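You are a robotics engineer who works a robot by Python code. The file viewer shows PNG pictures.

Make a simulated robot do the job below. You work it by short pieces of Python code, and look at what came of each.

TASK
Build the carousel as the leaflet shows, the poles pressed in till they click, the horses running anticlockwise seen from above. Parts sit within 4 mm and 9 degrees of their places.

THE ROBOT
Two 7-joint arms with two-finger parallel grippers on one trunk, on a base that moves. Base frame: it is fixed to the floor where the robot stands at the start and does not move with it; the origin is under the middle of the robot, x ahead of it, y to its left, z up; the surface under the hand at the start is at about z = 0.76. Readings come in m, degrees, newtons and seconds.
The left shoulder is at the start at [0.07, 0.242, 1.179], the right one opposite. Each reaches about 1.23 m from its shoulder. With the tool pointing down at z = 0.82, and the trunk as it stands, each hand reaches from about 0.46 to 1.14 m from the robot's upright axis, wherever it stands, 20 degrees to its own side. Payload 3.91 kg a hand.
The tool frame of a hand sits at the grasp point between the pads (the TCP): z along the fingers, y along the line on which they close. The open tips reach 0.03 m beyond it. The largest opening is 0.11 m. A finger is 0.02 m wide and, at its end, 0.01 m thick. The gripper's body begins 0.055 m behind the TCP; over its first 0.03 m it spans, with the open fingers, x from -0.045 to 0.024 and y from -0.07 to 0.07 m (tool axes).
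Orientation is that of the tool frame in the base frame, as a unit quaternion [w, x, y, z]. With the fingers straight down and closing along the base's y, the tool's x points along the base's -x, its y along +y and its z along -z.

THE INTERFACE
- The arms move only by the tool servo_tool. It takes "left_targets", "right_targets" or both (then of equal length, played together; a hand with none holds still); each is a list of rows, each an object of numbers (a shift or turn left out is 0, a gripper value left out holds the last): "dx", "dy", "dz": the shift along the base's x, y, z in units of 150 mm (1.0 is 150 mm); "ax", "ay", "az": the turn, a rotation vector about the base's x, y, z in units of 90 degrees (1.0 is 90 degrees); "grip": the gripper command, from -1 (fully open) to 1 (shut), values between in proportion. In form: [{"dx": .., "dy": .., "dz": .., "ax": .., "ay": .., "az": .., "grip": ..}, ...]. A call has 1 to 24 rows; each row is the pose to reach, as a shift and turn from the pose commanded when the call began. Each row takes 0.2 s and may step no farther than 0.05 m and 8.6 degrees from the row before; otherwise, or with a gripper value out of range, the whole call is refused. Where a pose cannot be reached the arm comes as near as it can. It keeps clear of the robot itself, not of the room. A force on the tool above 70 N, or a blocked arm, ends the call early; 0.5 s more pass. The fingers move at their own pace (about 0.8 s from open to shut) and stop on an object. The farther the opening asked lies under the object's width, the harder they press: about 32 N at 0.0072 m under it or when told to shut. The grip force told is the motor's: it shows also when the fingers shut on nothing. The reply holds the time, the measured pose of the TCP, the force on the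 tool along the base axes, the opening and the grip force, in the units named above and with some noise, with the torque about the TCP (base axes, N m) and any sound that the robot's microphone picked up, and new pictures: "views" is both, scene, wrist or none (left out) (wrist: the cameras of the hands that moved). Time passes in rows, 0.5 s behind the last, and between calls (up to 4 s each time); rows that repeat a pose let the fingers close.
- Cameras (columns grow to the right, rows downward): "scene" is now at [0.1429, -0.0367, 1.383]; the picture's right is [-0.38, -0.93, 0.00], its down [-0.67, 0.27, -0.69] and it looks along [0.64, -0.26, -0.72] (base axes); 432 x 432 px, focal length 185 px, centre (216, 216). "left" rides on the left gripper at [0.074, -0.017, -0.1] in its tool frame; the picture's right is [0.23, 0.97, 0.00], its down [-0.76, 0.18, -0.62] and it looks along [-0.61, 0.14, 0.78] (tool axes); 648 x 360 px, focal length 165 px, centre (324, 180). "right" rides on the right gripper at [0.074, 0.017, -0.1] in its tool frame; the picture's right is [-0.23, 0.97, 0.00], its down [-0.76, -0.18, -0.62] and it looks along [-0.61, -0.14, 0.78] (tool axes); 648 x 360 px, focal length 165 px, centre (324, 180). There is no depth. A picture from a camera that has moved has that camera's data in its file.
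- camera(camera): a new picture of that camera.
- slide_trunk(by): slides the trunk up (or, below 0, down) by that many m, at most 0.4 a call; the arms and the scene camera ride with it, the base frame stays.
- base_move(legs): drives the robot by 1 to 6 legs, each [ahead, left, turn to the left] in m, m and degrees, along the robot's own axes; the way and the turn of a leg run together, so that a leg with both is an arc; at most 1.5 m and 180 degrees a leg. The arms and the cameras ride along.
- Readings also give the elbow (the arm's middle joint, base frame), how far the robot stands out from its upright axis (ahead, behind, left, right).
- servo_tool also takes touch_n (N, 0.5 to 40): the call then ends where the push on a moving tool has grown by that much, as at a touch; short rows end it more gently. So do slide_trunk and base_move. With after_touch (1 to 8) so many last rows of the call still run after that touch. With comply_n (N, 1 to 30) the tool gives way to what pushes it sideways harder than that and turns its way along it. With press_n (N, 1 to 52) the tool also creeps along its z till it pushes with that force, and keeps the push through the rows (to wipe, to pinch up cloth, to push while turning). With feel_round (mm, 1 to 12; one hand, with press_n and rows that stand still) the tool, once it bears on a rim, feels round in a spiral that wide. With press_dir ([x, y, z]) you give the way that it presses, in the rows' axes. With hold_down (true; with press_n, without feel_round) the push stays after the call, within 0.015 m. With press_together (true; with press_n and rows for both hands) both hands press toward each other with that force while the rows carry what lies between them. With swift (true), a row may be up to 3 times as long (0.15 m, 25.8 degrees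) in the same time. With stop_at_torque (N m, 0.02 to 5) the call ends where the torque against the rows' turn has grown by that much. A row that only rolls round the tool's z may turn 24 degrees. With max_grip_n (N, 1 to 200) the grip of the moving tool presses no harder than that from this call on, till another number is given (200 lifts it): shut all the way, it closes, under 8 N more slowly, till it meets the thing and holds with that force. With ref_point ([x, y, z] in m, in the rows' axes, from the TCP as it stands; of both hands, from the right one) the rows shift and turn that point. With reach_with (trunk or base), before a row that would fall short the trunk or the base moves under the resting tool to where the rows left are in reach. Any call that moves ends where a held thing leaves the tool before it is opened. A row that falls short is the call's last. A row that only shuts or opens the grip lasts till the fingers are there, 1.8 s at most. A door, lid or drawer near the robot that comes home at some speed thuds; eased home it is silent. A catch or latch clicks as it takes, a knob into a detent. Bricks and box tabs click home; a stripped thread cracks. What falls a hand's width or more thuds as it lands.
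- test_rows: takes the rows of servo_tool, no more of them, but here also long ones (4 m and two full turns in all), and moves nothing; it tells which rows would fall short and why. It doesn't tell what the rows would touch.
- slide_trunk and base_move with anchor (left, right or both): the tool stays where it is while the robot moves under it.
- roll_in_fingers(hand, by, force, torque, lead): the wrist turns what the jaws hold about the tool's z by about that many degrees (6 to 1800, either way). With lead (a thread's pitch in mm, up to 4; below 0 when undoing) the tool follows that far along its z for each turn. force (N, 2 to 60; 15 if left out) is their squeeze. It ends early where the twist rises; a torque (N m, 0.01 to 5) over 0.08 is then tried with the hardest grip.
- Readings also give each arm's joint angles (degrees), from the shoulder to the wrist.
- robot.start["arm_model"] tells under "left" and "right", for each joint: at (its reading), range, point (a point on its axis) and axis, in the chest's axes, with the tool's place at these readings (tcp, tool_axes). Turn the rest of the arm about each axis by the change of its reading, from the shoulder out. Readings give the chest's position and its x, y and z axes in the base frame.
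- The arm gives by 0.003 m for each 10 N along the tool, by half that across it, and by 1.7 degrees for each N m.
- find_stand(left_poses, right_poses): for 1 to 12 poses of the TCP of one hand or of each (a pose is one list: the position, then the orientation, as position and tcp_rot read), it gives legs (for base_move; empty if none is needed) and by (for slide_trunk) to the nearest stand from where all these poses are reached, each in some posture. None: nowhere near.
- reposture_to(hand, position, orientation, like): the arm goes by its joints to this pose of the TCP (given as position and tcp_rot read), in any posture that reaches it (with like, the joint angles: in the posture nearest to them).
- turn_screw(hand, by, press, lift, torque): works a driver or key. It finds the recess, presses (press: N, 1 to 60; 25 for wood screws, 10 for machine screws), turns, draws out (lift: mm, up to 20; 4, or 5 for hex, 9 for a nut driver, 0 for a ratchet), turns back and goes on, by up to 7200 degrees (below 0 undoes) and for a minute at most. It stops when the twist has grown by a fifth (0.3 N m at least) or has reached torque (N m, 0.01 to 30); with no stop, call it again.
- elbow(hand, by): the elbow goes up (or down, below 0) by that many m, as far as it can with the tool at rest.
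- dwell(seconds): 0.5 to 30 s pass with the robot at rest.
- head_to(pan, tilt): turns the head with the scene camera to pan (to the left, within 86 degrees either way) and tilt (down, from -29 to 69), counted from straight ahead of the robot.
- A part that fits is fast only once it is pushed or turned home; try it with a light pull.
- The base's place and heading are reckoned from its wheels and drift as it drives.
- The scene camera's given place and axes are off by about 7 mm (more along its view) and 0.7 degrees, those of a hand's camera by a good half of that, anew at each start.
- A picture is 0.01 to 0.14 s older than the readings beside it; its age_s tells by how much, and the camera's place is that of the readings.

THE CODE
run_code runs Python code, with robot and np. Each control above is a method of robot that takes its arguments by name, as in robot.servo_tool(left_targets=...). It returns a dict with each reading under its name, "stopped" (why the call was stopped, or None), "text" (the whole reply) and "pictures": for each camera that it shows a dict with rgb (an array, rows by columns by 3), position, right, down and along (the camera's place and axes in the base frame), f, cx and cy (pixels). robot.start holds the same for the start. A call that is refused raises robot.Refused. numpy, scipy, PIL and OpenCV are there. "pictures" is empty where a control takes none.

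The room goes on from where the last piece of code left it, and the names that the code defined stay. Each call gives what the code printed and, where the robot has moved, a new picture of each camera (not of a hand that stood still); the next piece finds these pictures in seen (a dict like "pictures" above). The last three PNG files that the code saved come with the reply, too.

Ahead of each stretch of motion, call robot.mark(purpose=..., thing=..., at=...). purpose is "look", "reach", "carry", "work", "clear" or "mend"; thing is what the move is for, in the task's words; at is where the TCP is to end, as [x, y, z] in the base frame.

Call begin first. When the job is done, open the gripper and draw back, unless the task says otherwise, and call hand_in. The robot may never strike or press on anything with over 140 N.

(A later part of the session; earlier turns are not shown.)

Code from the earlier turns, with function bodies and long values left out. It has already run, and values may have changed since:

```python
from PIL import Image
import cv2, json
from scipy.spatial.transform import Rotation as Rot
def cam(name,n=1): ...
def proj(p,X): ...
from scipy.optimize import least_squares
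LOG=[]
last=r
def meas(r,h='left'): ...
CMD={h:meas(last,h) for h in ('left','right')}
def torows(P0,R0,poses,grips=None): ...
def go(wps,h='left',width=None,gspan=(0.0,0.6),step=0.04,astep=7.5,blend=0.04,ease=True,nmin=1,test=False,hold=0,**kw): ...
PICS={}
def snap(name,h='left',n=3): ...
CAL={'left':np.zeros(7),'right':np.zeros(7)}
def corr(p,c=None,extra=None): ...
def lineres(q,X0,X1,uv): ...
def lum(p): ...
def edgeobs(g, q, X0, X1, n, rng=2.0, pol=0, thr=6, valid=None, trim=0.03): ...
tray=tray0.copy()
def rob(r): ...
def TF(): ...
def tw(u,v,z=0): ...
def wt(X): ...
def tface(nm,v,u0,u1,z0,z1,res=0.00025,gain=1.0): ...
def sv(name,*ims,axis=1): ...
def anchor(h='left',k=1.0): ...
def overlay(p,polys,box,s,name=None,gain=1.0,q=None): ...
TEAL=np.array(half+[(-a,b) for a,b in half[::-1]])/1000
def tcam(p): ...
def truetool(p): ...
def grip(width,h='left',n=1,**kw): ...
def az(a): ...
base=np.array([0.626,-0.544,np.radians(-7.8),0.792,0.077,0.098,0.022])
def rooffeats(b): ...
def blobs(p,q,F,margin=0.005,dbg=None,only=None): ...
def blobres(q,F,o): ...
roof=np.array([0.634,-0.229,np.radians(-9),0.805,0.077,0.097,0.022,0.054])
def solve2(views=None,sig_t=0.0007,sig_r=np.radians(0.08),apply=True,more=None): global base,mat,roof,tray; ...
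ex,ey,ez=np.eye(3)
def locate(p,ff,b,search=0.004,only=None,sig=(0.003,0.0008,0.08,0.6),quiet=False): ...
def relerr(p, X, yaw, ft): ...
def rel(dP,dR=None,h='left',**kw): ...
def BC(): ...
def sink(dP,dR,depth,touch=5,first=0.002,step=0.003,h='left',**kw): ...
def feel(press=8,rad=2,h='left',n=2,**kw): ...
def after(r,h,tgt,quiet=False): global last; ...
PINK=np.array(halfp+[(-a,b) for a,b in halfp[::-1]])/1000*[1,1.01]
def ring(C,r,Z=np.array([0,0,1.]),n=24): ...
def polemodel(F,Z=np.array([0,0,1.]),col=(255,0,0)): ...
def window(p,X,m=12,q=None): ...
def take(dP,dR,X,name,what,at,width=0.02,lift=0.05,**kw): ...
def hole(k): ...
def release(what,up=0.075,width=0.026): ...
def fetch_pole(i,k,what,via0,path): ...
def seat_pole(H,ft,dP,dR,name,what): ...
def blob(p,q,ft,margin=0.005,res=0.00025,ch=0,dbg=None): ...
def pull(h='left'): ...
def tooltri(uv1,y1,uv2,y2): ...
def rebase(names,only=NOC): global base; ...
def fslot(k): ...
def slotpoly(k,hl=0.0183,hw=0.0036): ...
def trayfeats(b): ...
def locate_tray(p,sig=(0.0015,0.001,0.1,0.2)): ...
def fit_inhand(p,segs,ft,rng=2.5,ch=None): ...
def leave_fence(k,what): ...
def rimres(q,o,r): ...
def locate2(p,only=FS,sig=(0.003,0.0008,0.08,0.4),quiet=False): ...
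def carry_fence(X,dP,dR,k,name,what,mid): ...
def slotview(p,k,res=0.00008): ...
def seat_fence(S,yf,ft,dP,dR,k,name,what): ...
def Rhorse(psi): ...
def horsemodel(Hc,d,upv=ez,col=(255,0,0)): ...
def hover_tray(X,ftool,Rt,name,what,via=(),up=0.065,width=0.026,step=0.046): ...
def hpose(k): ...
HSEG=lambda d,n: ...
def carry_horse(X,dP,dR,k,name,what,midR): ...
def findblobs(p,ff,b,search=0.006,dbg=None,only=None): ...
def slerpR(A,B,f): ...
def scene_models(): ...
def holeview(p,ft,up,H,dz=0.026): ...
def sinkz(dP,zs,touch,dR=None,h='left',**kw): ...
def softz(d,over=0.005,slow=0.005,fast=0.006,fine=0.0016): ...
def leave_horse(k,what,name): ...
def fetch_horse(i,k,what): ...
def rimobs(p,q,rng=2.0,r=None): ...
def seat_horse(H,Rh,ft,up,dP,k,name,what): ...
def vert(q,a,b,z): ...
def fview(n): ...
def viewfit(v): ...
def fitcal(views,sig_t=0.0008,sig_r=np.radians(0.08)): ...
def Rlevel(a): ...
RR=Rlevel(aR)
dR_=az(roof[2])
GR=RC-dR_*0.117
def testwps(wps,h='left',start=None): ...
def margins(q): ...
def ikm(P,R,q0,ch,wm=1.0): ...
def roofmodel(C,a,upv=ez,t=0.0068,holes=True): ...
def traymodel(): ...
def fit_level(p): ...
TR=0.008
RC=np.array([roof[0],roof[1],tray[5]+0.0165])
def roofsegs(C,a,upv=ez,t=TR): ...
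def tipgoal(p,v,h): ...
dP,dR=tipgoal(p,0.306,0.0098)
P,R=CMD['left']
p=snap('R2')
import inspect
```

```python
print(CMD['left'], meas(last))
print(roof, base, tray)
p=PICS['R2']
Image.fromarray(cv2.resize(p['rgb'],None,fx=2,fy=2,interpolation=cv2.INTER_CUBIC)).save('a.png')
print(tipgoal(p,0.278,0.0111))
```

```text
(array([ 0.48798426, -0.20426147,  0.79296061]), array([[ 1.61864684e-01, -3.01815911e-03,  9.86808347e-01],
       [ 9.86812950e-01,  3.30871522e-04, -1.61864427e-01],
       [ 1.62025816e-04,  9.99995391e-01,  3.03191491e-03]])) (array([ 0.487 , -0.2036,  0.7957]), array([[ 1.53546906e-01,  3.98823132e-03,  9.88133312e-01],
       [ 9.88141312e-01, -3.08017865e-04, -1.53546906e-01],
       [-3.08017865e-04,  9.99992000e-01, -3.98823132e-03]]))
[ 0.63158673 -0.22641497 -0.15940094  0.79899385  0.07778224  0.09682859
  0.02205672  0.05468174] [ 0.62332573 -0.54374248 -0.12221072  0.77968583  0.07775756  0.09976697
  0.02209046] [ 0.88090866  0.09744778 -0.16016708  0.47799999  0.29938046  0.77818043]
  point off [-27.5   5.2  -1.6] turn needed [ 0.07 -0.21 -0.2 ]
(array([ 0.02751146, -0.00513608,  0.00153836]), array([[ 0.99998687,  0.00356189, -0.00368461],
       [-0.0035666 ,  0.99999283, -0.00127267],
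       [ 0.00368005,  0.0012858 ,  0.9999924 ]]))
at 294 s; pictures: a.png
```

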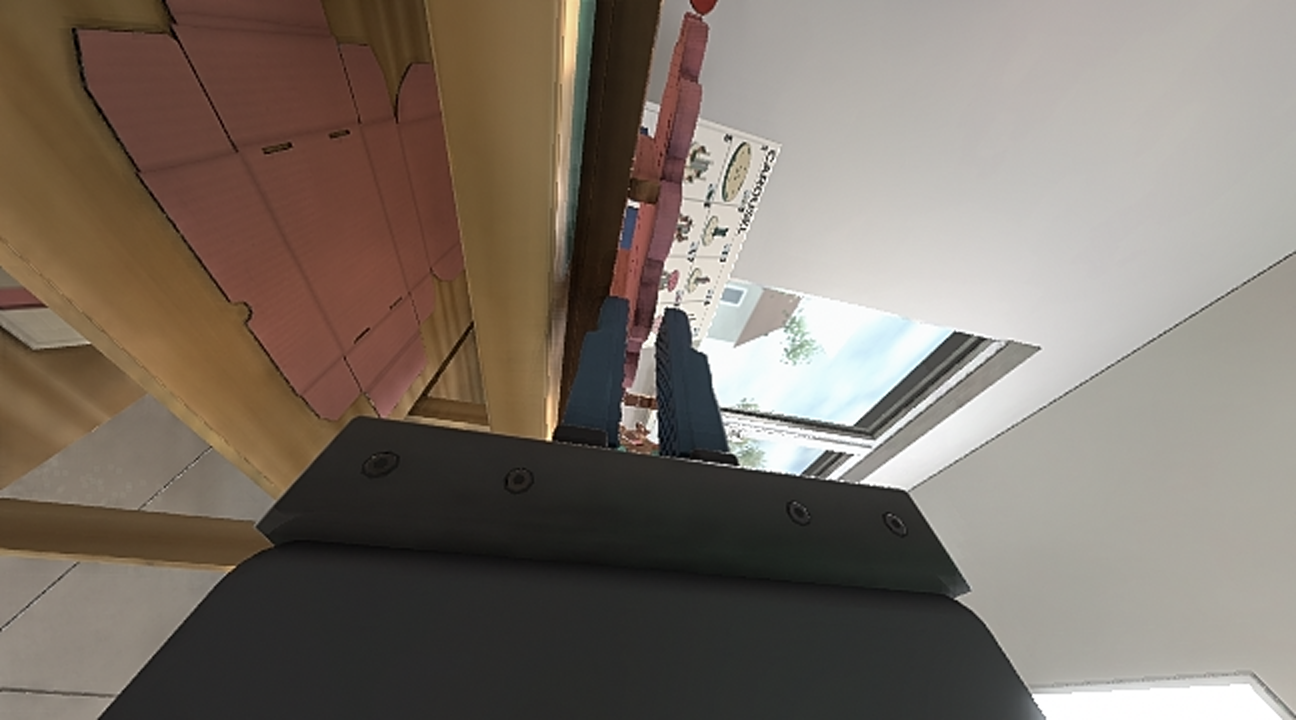

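```python
print(last['text'])
q=corr(p)
def ray(q,u,v):
    d=q['right']*(u-q['cx'])/q['f']+q['down']*(v-q['cy'])/q['f']+q['along']; return d/np.linalg.norm(d)
for (u,v) in [(557/2,5/2),(552/2,200/2),(545/2,400/2),(428/2,5/2),(490/2,400/2)]:
    d=ray(q,u,v)
    for z in (0.760,0.73):
        t=(z-q['position'][2])/d[2]; X=q['position']+t*d; print((u,v),z,X.round(3),(wt(X)*1000).round(0))
print(q['position'], GR, RC)
for l in LOG[-6:]: print(l[0],l[2],l[4][0],l[5])
```

```text
clock: 294.1
left_position: [0.487, -0.2036, 0.7957]
left_tcp_rot: [0.536, 0.538, 0.461, 0.459]
left_contact_force: [0.3, -0.5, 0.3]
left_moment: [-0.01, 0.02, 0.0]
left_width: 0.014
left_grasp_force: 0.0
left_joint angles: [52.0, 62.1, -120.0, 122.4, -67.4, -79.6, 35.9]
left_elbow: [0.2501, 0.2134, 1.1131]
right_position: [0.5538, -0.9477, 1.1612]
right_tcp_rot: [0.0, -0.003, 1.0, 0.0]
right_contact_force: [0.4, -0.9, 0.0]
right_moment: [0.01, -0.01, -0.01]
right_width: 0.11
right_grasp_force: 0.1
right_joint angles: [40.0, 73.2, -25.9, 124.7, -92.3, 109.6, -136.5]
right_elbow: [0.184, -1.244, 1.1892]
left joints allow a turn about the tool's z of: [210.0, -140.0]
trunk travel left (down, up): [-0.743, 0.197]
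robot x, y, heading: [-0.0287, -0.4937, 0.2]
stands out: [0.645, 0.27, 0.798, 0.852]
chest position: [-0.0197, -0.4917, 1.2978]
chest axes: [[1.0, 0.0043, -0.006], [-0.0043, 1.0, 0.0007], [0.006, -0.0007, 1.0]]
head pan, tilt: [-22.2, 45.5]
(278.5, 2.5) 0.76 [ 0.498 -0.118  0.76 ] [273. 344. -18.]
(278.5, 2.5) 0.73 [ 0.637 -0.125  0.73 ] [258. 205. -48.]
(276.0, 100.0) 0.76 [ 0.497 -0.153  0.76 ] [309. 340. -18.]
(276.0, 100.0) 0.73 [ 0.633 -0.216  0.73 ] [349. 195. -48.]
(272.5, 200.0) 0.76 [ 0.489 -0.234  0.76 ] [390. 334. -18.]
(272.5, 200.0) 0.73 [ 0.615 -0.424  0.73 ] [557. 180. -48.]
(214.0, 2.5) 0.76 [ 0.449 -0.118  0.76 ] [281. 392. -18.]
(214.0, 2.5) 0.73 [ 0.511 -0.125  0.73 ] [278. 330. -48.]
(245.0, 200.0) 0.76 [ 0.446 -0.171  0.76 ] [335. 387. -18.]
(245.0, 200.0) 0.73 [ 0.502 -0.262  0.73 ] [415. 316. -48.]
[ 0.40905263 -0.11302508  0.77922637] [ 0.51606999 -0.20784393  0.79549385] [ 0.63158673 -0.22641497  0.79468043]
284.5 [ 0.6955 -0.5863  0.8859] [ 0.6955 -0.5863  0.8859] stopped in row 16 (left hand): the force on the tool changed by as much as was asked; the commanded pose now lies on the row's line, as far along as the tool got
285.0 [ 0.6955 -0.586   0.8855] [ 0.6955 -0.5863  0.8859] None
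286.4 [ 0.706  -0.5796  1.012 ] [ 0.70495641 -0.57891242  1.0109    ] None
289.9 [ 0.648  -0.3125  0.9964] [ 0.64767589 -0.31302767  0.99428142] None
292.7 [ 0.4577 -0.1964  0.8009] [ 0.45880528 -0.19863778  0.79849385] None
294.1 [ 0.487  -0.2036  0.7957] [ 0.48798426 -0.20426147  0.79296061] None
at 294 s; pictures: none, as the robot has not moved
```

```python
polys=[(np.array([[x,-0.10,0.76],[x,-0.30,0.76]]),c) for x,c in [(0.46,(255,0,0)),(0.48,(0,255,0))]]
im=overlay(p,polys,(190,0,370,230),5,gain=1.3)
s=cam('scene',3); s['h']='scene'
print(CAL.keys())
polys=[(np.array([[x,0.1,0.76],[x,-0.8,0.76]]),c) for x,c in [(0.46,(255,0,0)),(0.48,(0,255,0))]]
im2=overlay(s,polys,(60,120,360,350),4)
sv('a.png',im,im2)
```

```text
dict_keys(['left', 'right'])
Traceback (most recent call last):
  File "code89", line 6, in <module>
    im2=overlay(s,polys,(60,120,360,350),4)
  File "code19", line 15, in overlay
    q=q or corr(p); x0,y0,x1,y1=box
           ~~~~^^^
  File "code13", line 6, in corr
    if c is None: c=CAL[p['h']]
                    ~~~^^^^^^^^
KeyError: 'scene'
at 294 s; pictures: none, as the robot has not moved
```

```python
im2=overlay(s,polys,(60,120,360,350),4,q=corr(s,np.zeros(7)))
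sv('a.png',im,im2)
```

```text
at 294 s; pictures: none, as the robot has not moved
```

```python
sv('edge1.png',im,im2); import os; print(os.getcwd(), im.shape, im2.shape)
```

```text
/workdir/runs/start0 (1150, 900, 3) (920, 1200, 3)
at 294 s; pictures: none, as the robot has not moved
```

```python
Image.fromarray(im).save('edge2.png'); Image.fromarray(im2).save('edge3.png')
```

```text
at 294 s; pictures: edge2.png, edge3.png
```

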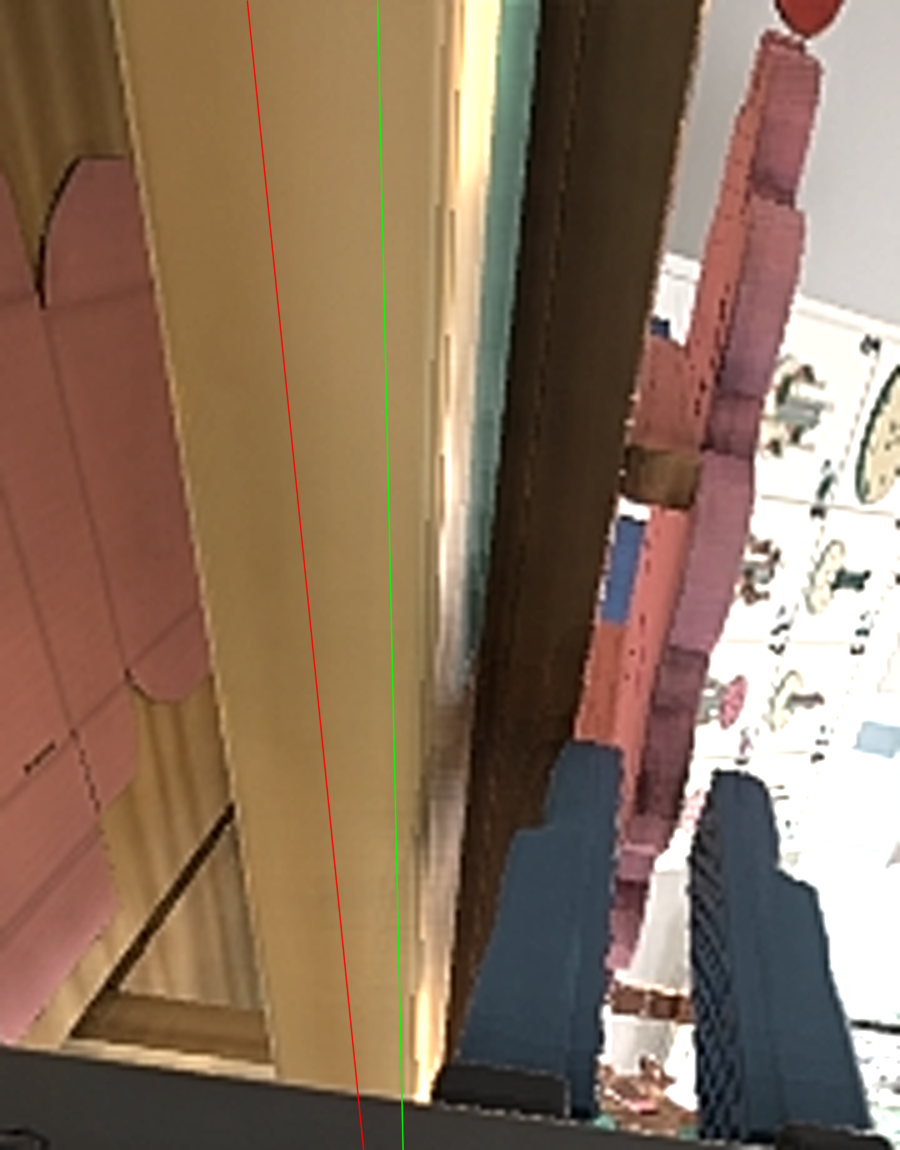

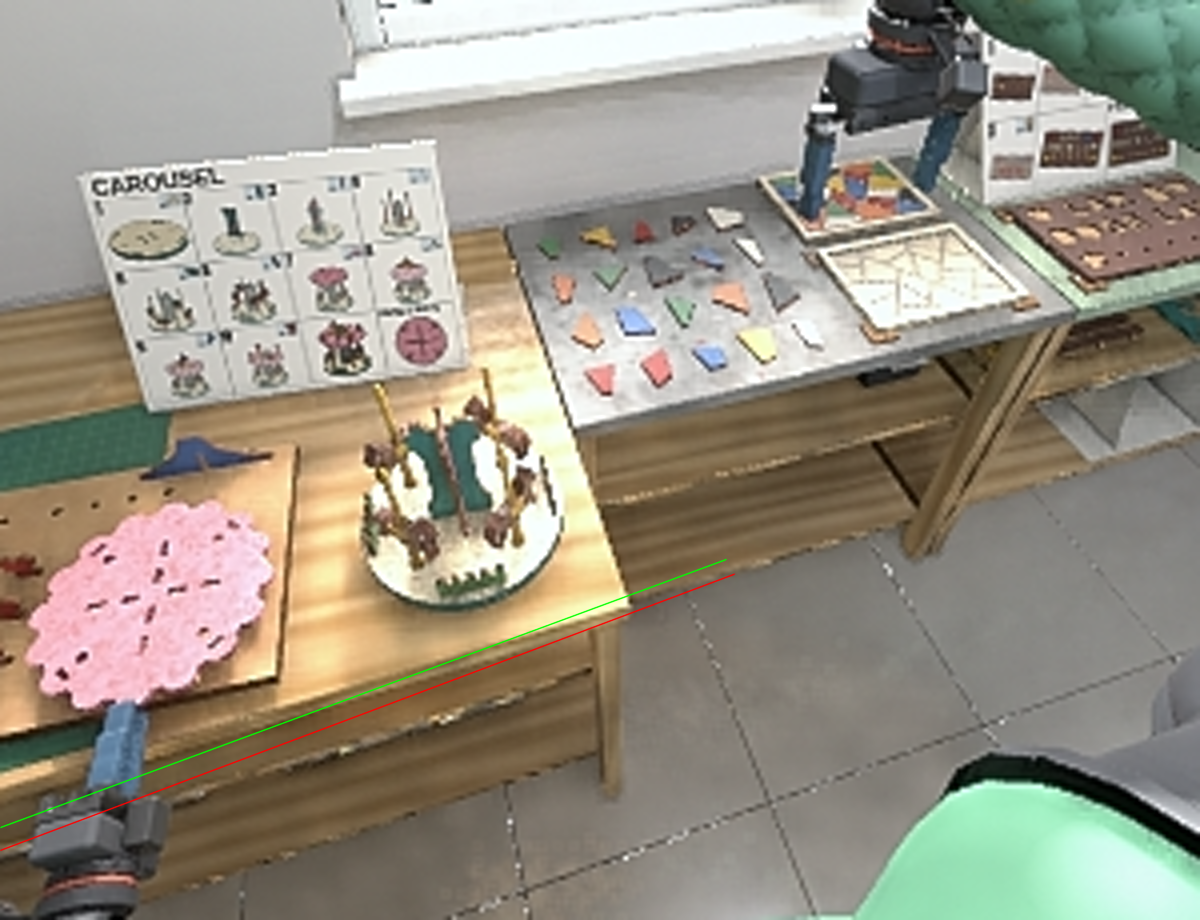

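```python
robot.mark(purpose='reach',thing='roof',at=GR.round(3).tolist())
dP,dR=tipgoal(p,0.2785,0.0110)
P0,R0=CMD['left']; R1=dR@R0
poses=[(P0+np.r_[dP[:2]*f,dP[2]],R1) for f in (0.05,0.2,0.38,0.56,0.74,0.9,1.0)]
r=robot.servo_tool(left_targets=torows(P0,R0,poses),touch_n=7); after(r,'left',poses[-1])
p=snap('R3'); fit_level(p)
top,bot=roofsegs(RC,roof[2])
im=overlay(p,[(top,(255,0,0)),(bot,(0,0,255))],(250,0,390,230),5,gain=1.3); im0=overlay(p,[],(250,0,390,230),5,gain=1.3)
sv('r3.png',im,im0)
```

```text
point off [-27.    5.2  -1.5] turn needed [ 0.07 -0.21 -0.2 ]
t296.2 l P[ 0.5141 -0.2076  0.7962] err[-0.9  1.7  1.8] ang[-0.07  0.16  0.23] F[0.6, -0.8, 0.5] M[0.01, 0.0, 0.01] w0.0139 g0.1 q[  54   61 -119  121  -66  -78   36]  
level fit [6, 1, 1, 1, 1, 1, 1, 1, 1, 1, 1] rms 0.57 [0.02 0.03 0.01] [ 4.1 -0.9  0.4]
  lower finger tip (u,v,h): inner [360.  278.5  10.7] outer [ 3.600e+02  2.825e+02 -2.000e-01]  upper inner [360.  278.6  24.6]
at 296 s; pictures: scene, left, r3.png
```

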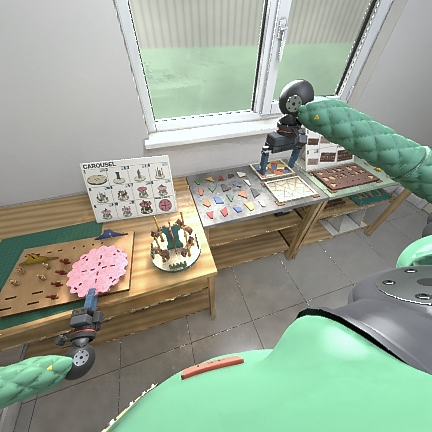

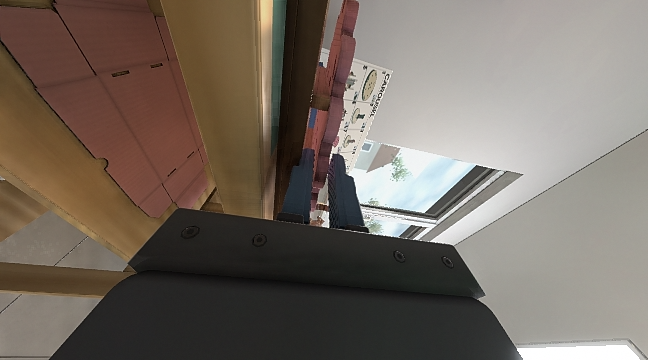

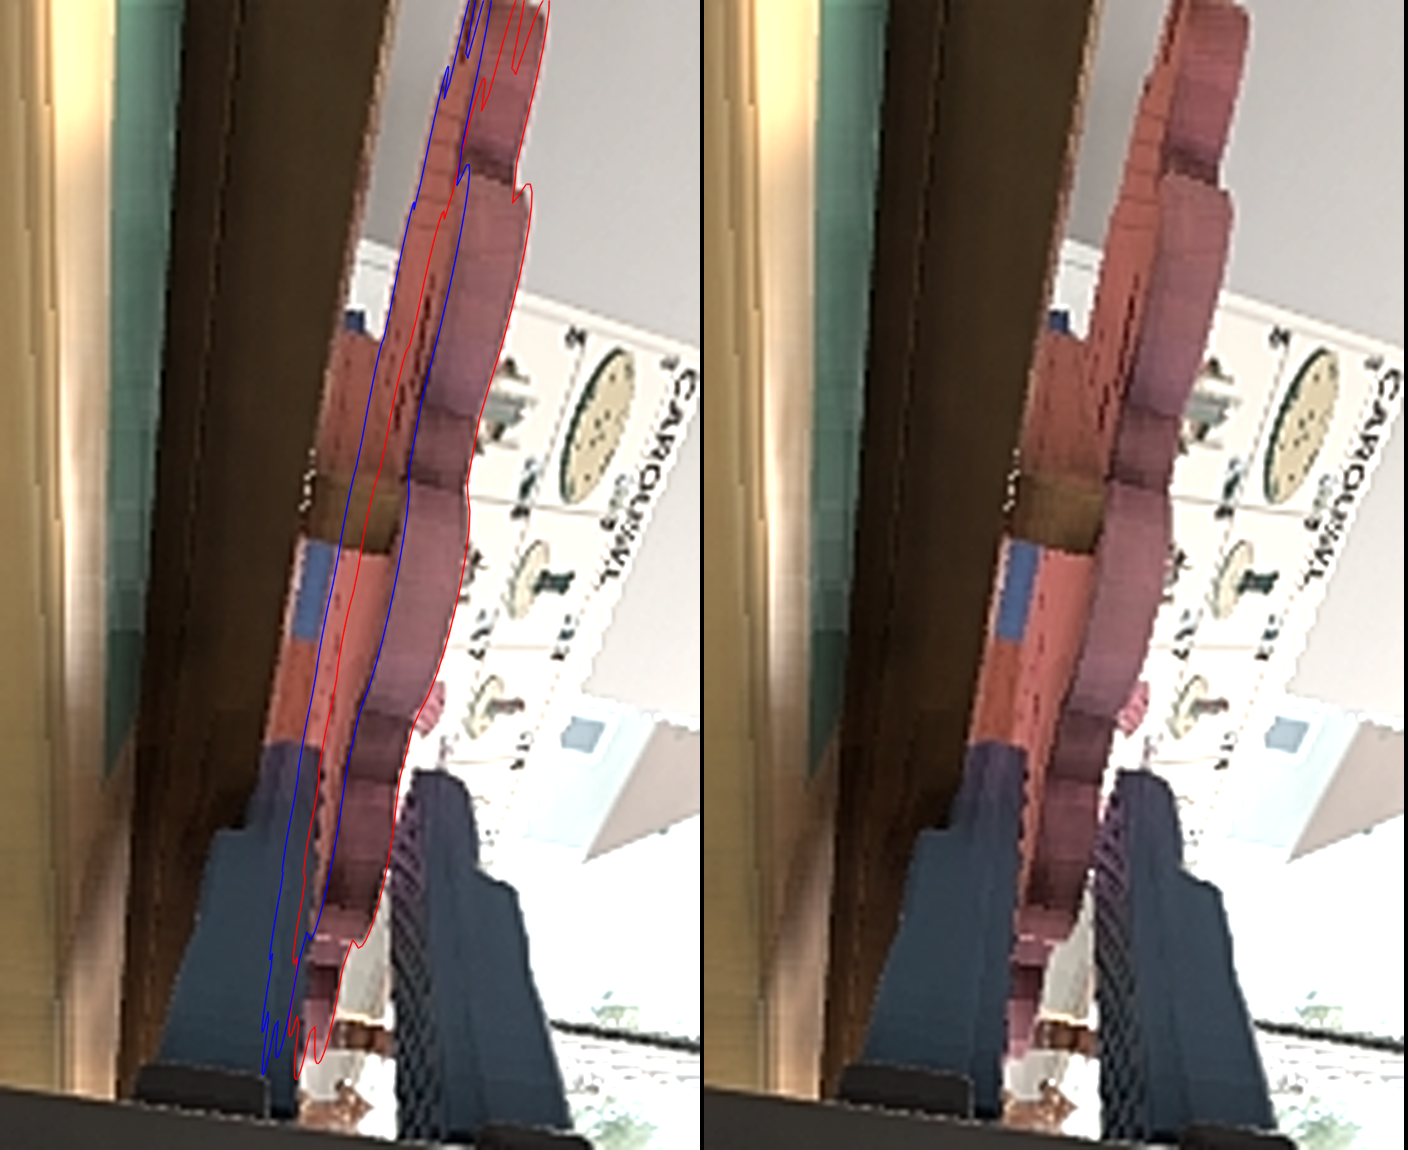

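```python
p3=p; Pg,Rg=truetool(p3)
print('roof centre in tool',(Rg.T@(RC-Pg)*1000).round(1))
grip(0)
p=snap('R4')
FT_R=Rg.T@(RC-Pg); FT_R[1]=0
def roof_tool_overlay(p,ft,rot=np.zeros(3),box=(230,0,400,230),s=5,gain=1.3):
    Rr=Rot.from_rotvec(rot).as_matrix()
    top,bot=roofsegs(ft,Rr@np.array([0,0,1.0]),Rr@np.array([0,1.0,0]))
    return overlay(p,[(top,(255,0,0)),(bot,(0,0,255))],box,s,gain=gain,q=tcam(p))
im=roof_tool_overlay(p,FT_R); im0=overlay(p,[],(230,0,400,230),5,gain=1.3)
sv('r4.png',im,im0)
```

```text
roof centre in tool [  0.8  -1.3 116.1]
t296.8 l P[ 0.5152 -0.208   0.7958] err[0.2 1.3 1.4] ang[0.01 0.44 0.05] F[-0.2, 0.1, 0.0] M[0.03, 0.03, 0.04] w0.0087 g32.1 q[  54   61 -119  121  -66  -78   36]
at 297 s; pictures: scene, left, r4.png
```

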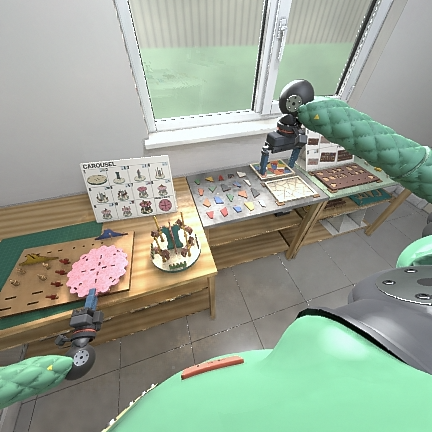

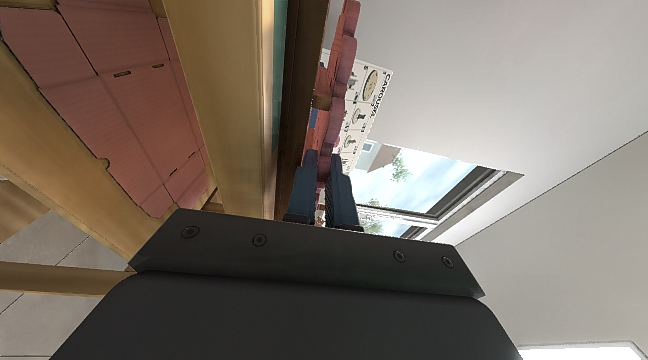

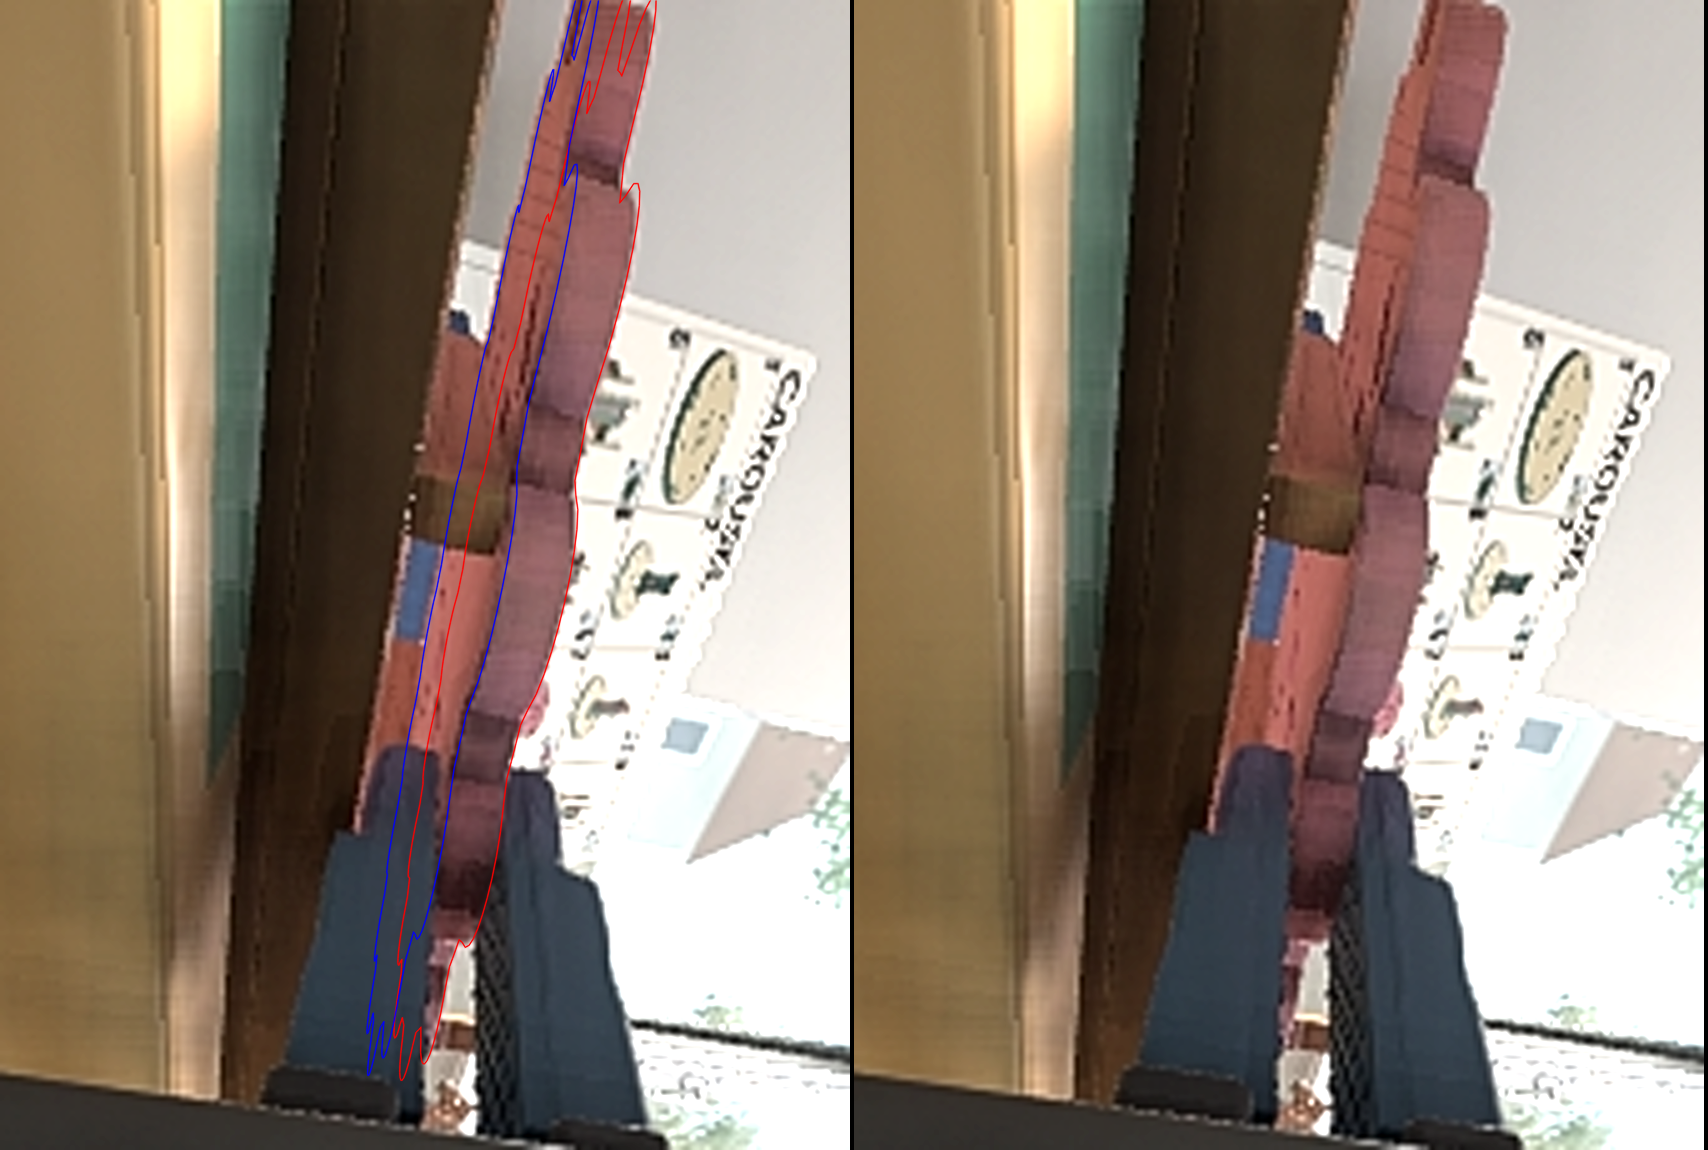

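```python
RB=Rlevel(np.degrees(base[2]))
T=BC()+[0,0,0.15]-az(base[2])*0.116
robot.mark(purpose='carry',thing='roof',at=T.round(3).tolist())
ROOF_IN=False
rel([0,0,0.06],step=0.02,hold=2)
p=snap('R5')
im=roof_tool_overlay(p,FT_R); im0=overlay(p,[],(230,0,400,230),5,gain=1.3)
sv('r5.png',im,im0)
```

```text
t298.4 l P[ 0.5135 -0.2063  0.8565] err[-1.5  3.   2.1] ang[0.01 0.44 0.05] F[-0.2, 0.6, -1.9] M[0.05, 0.32, 0.02] w0.0087 g32.1 q[  57   65 -118  128  -63  -76   32]
at 298 s; pictures: scene, left, r5.png
```

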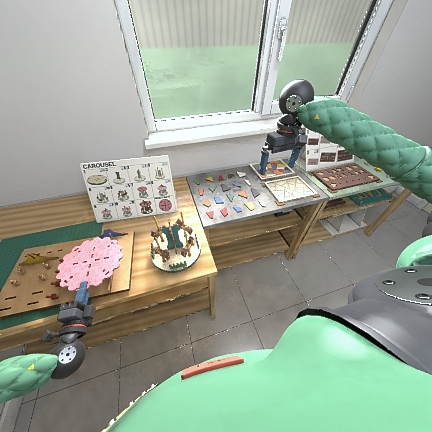

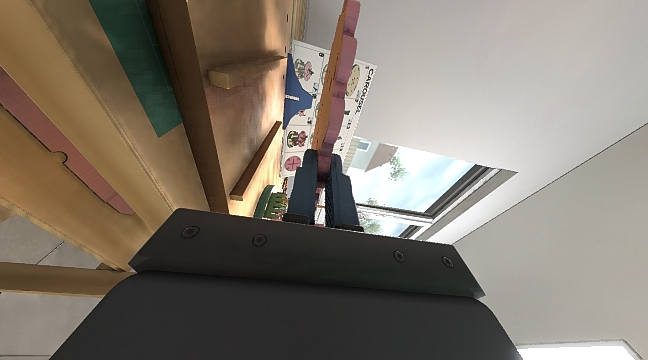

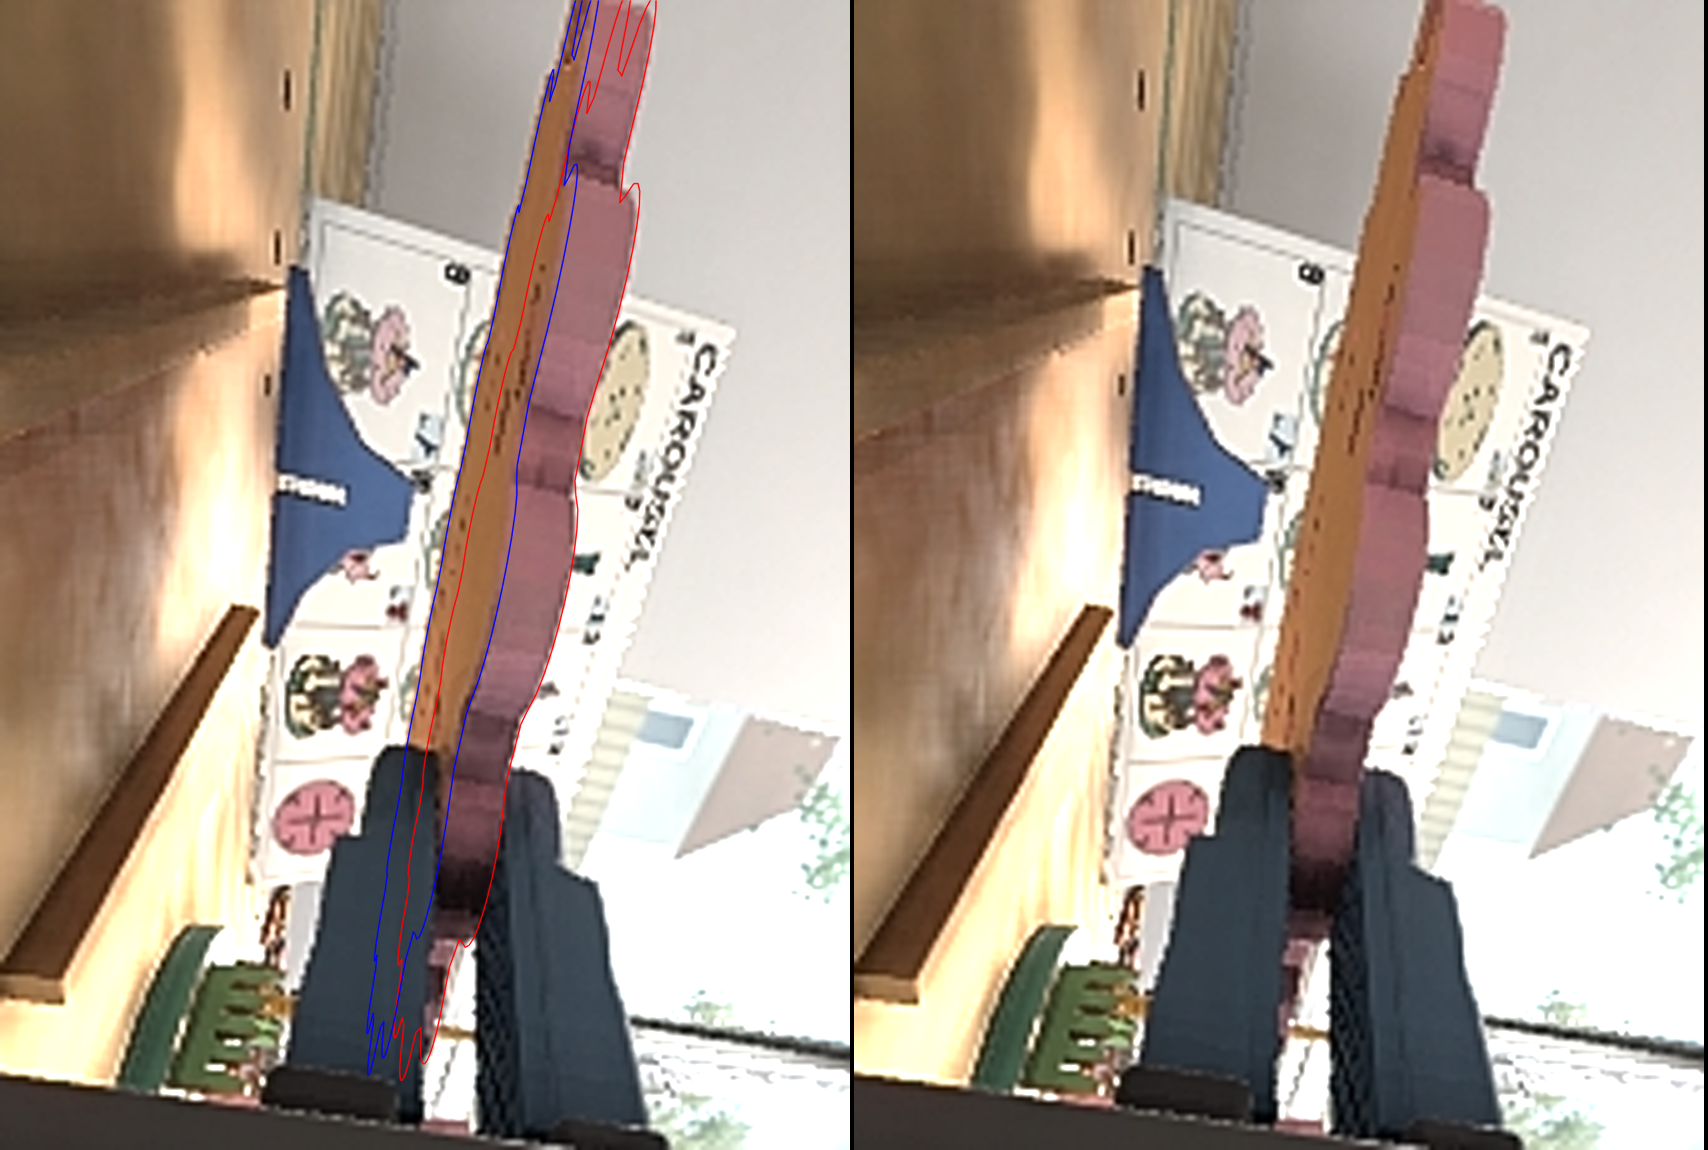

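```python
wps=[(np.array([0.555,-0.29,0.965]),None),(T+[0.01,0.06,0.042],RB),(T+[0,0,0.033],RB)]
t=go(wps,test=True); print(t[:600])
if 'short' not in t.split('\n')[0] or 'no row' in t.lower():
    pass
```

```text
every row is in reach
at 298 s; pictures: scene
```

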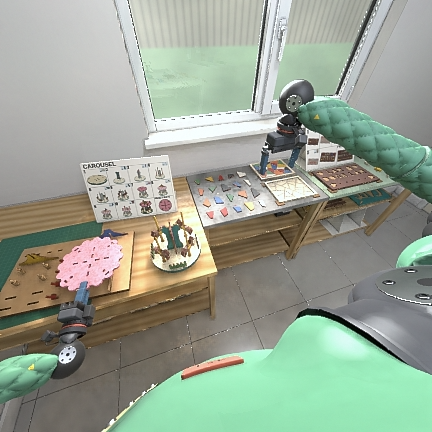

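```python
go(wps,step=0.03,hold=2)
p=snap('R6'); pr=snap('R6r','right'); ps=snap('R6s','scene')
Pm,Rm=truetool(p)
Cw=Pm+Rm@FT_R; print('roof centre',Cw.round(4),'vs',BC().round(4))
im=overlay(p,scene_models()+roofmodel(Cw,Rm[:,2],Rm[:,1],TR),(130,0,400,230),5,gain=1.2); im0=overlay(p,[],(130,0,400,230),5,gain=1.2)
Image.fromarray(im).save('r6a.png'); Image.fromarray(im0).save('r6b.png')
```

```text
t301.8 l P[ 0.5086 -0.5274  0.9639] err[0.4 2.2 1.2] ang[-0.05  0.18 -0.28] F[0.3, -0.3, -2.4] M[0.04, 0.26, 0.01] w0.0087 g32.1 q[  57   28 -108  132  -43 -102    3]  
roof centre [ 0.623  -0.5406  0.9643] vs [ 0.6233 -0.5437  0.7797]
at 302 s; pictures: scene, left, r6a.png, r6b.png
```

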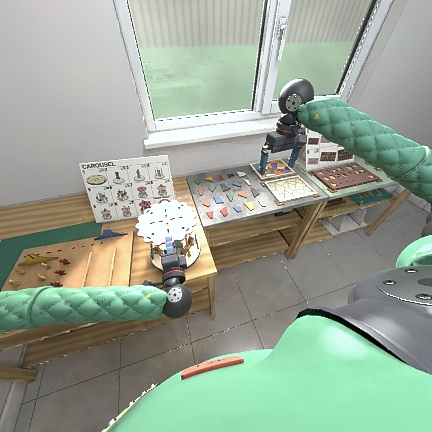

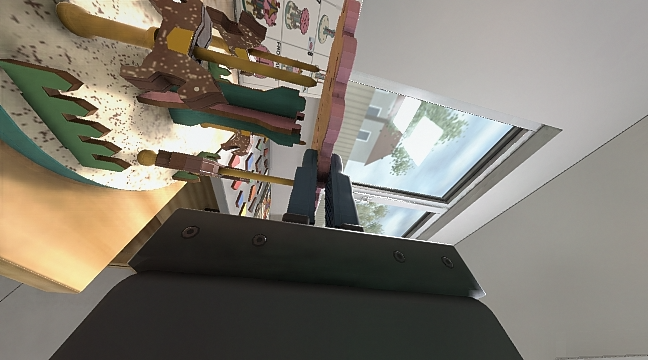

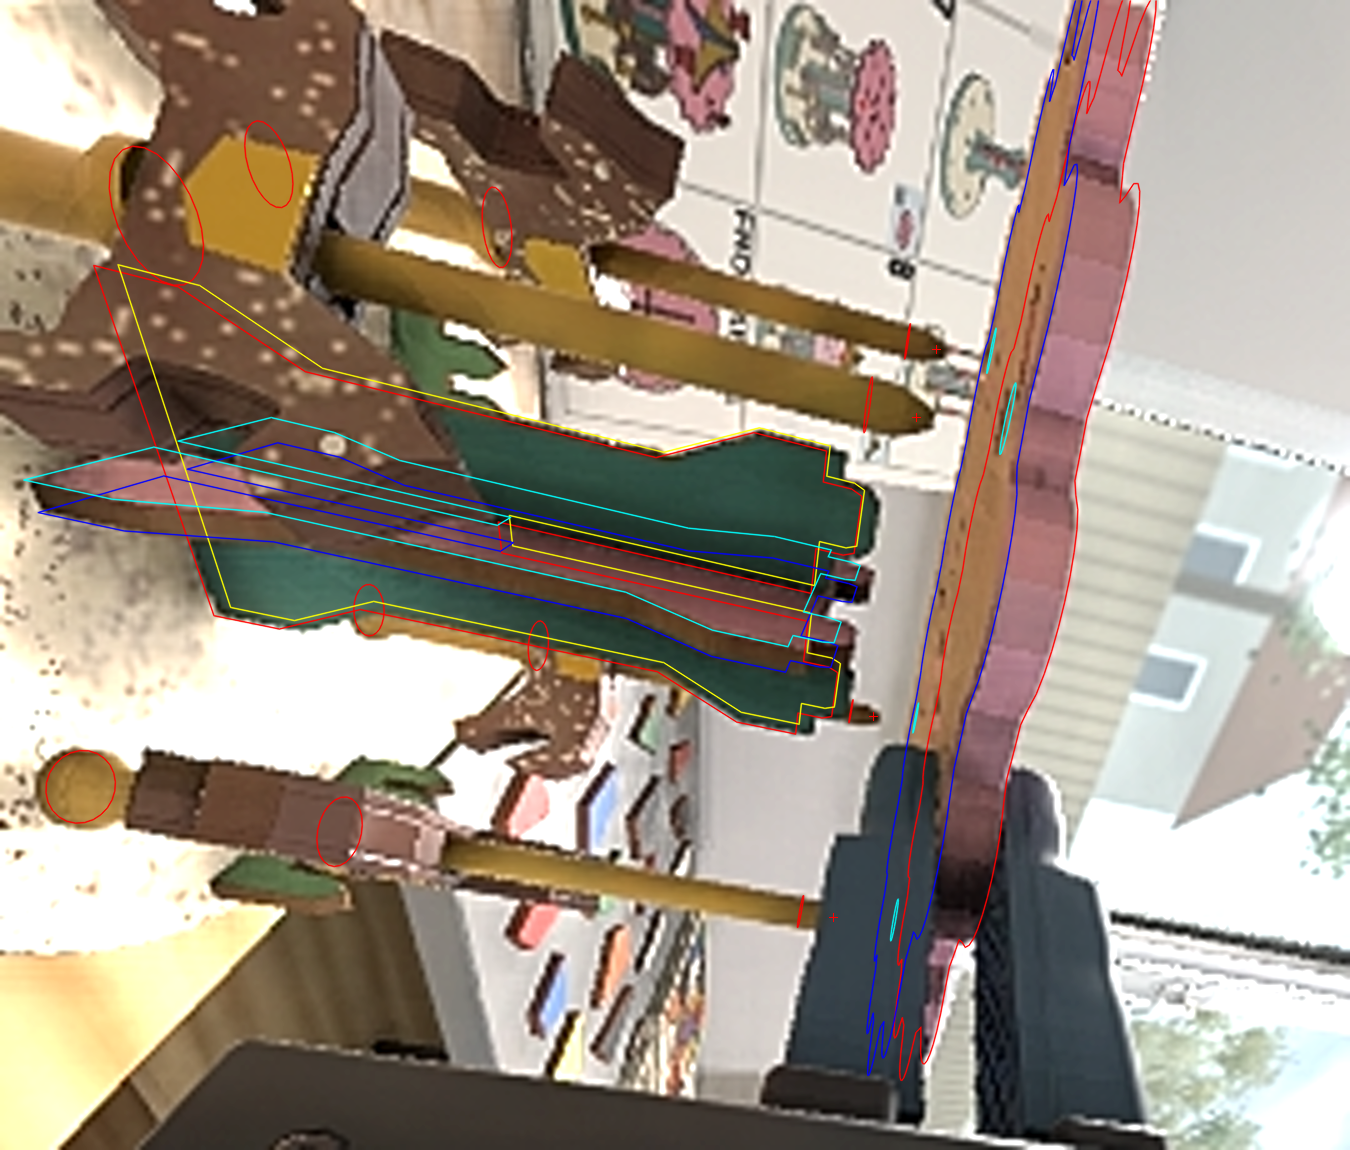

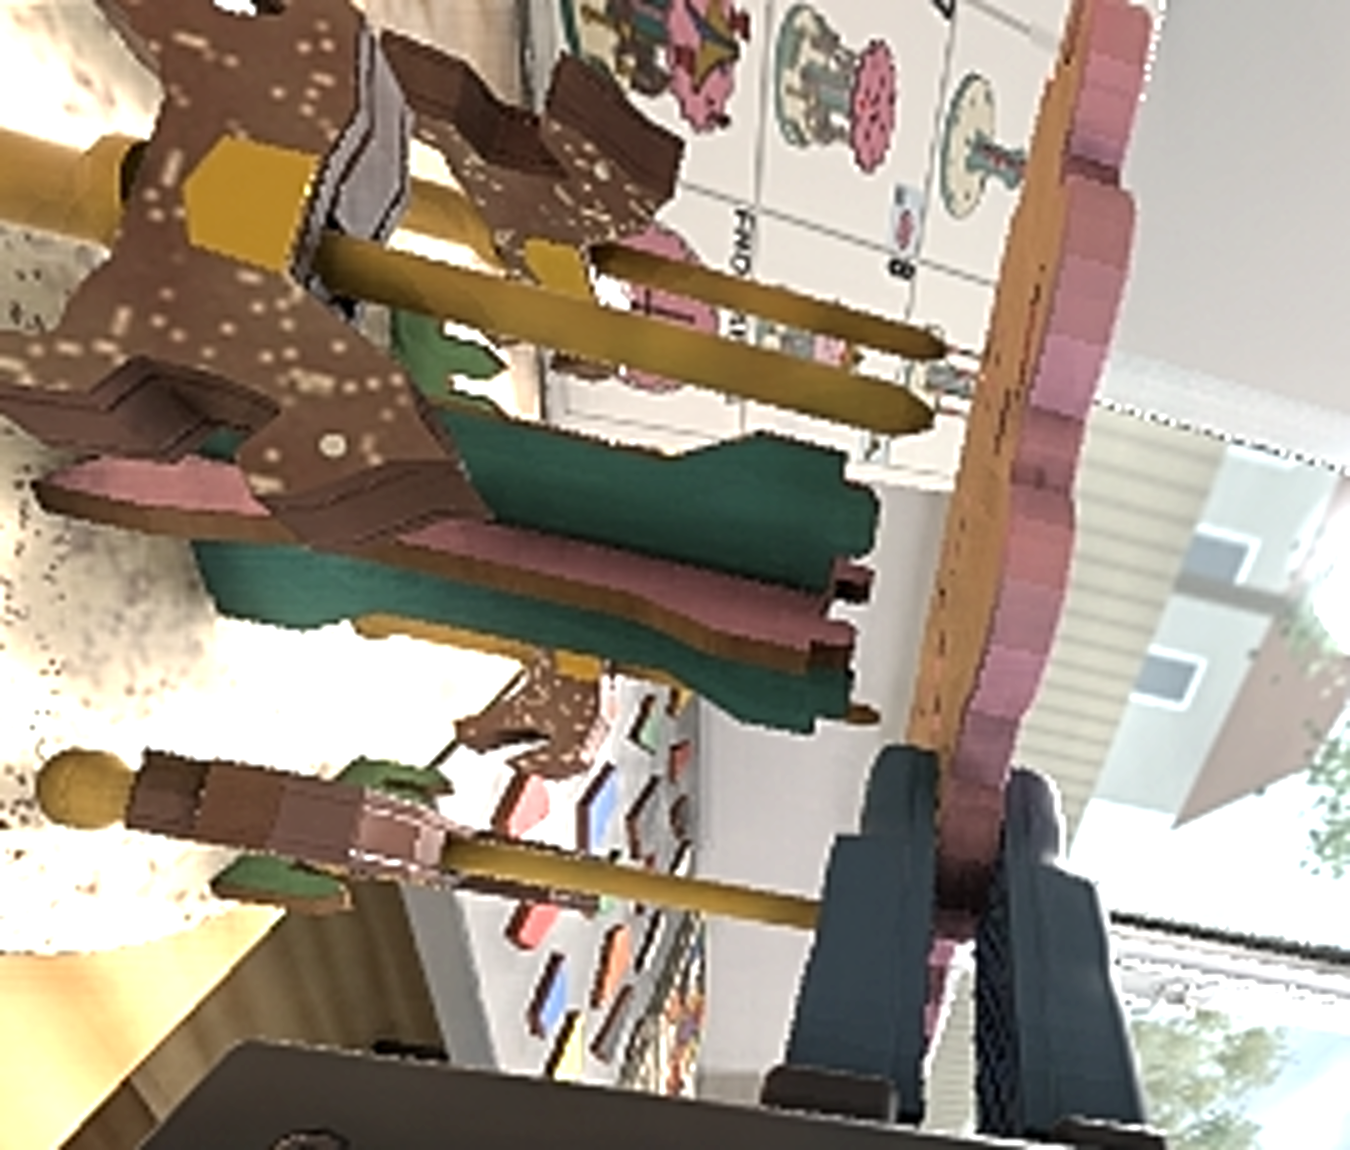

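```python
print(TEAL*1000); print(PINK*1000)
def polesegs(q,spec,r=0.004):
    S=[]
    for k,h0,h1,n in spec:
        C=hole(k); d=C-q['position']; d[2]=0; D=np.linalg.norm(d); d/=D; nn=np.cross(ez,d)
        for s_ in (1,-1):
            o=C+s_*nn*r*np.sqrt(1-(r/D)**2)-d*r*r/D
            S.append((o+ez*h0,o+ez*h1,n,k,s_*nn))
    return S
for k in range(4): print(k,hole(k).round(4),proj(corr(p),np.array([hole(k)+ez*0.15])).round(1))
```

```text
[[  0.    0. ]
 [ 36.    0. ]
 [ 36.   15. ]
 [ 26.   36. ]
 [ 26.  108. ]
 [ 36.  129. ]
 [ 36.  145. ]
 [ 29.5 145. ]
 [ 29.5 151.5]
 [ 28.5 154. ]
 [ 15.5 154. ]
 [ 14.5 151.5]
 [ 14.5 145. ]
 [  3.6 145. ]
 [  3.6  72. ]
 [  0.   72. ]
 [  0.   72. ]
 [ -3.6  72. ]
 [ -3.6 145. ]
 [-14.5 145. ]
 [-14.5 151.5]
 [-15.5 154. ]
 [-28.5 154. ]
 [-29.5 151.5]
 [-29.5 145. ]
 [-36.  145. ]
 [-36.  129. ]
 [-26.  108. ]
 [-26.   36. ]
 [-36.   15. ]
 [-36.    0. ]
 [  0.    0. ]]
[[  0.     72.72 ]
 [  3.6    72.72 ]
 [  3.6     0.   ]
 [ 36.      0.   ]
 [ 36.     15.15 ]
 [ 26.     36.36 ]
 [ 26.    109.08 ]
 [ 36.    130.29 ]
 [ 36.    146.45 ]
 [ 29.5   146.45 ]
 [ 29.5   153.015]
 [ 28.5   155.54 ]
 [ 15.5   155.54 ]
 [ 14.5   153.015]
 [ 14.5   146.45 ]
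 [  0.    146.45 ]
 [  0.    146.45 ]
 [-14.5   146.45 ]
 [-14.5   153.015]
 [-15.5   155.54 ]
 [-28.5   155.54 ]
 [-29.5   153.015]
 [-29.5   146.45 ]
 [-36.    146.45 ]
 [-36.    130.29 ]
 [-26.    109.08 ]
 [-26.     36.36 ]
 [-36.     15.15 ]
 [-36.      0.   ]
 [ -3.6     0.   ]
 [ -3.6    72.72 ]
 [  0.     72.72 ]]
0 [ 0.6846 -0.4959  0.7797] [[305.1  66.2]]
1 [ 0.5755 -0.4825  0.7797] [[293.3  78. ]]
2 [ 0.5621 -0.5916  0.7797] [[283.  180.7]]
3 [ 0.6712 -0.605   0.7797] [[295.1 140.8]]
at 302 s; pictures: none, as the robot has not moved
```

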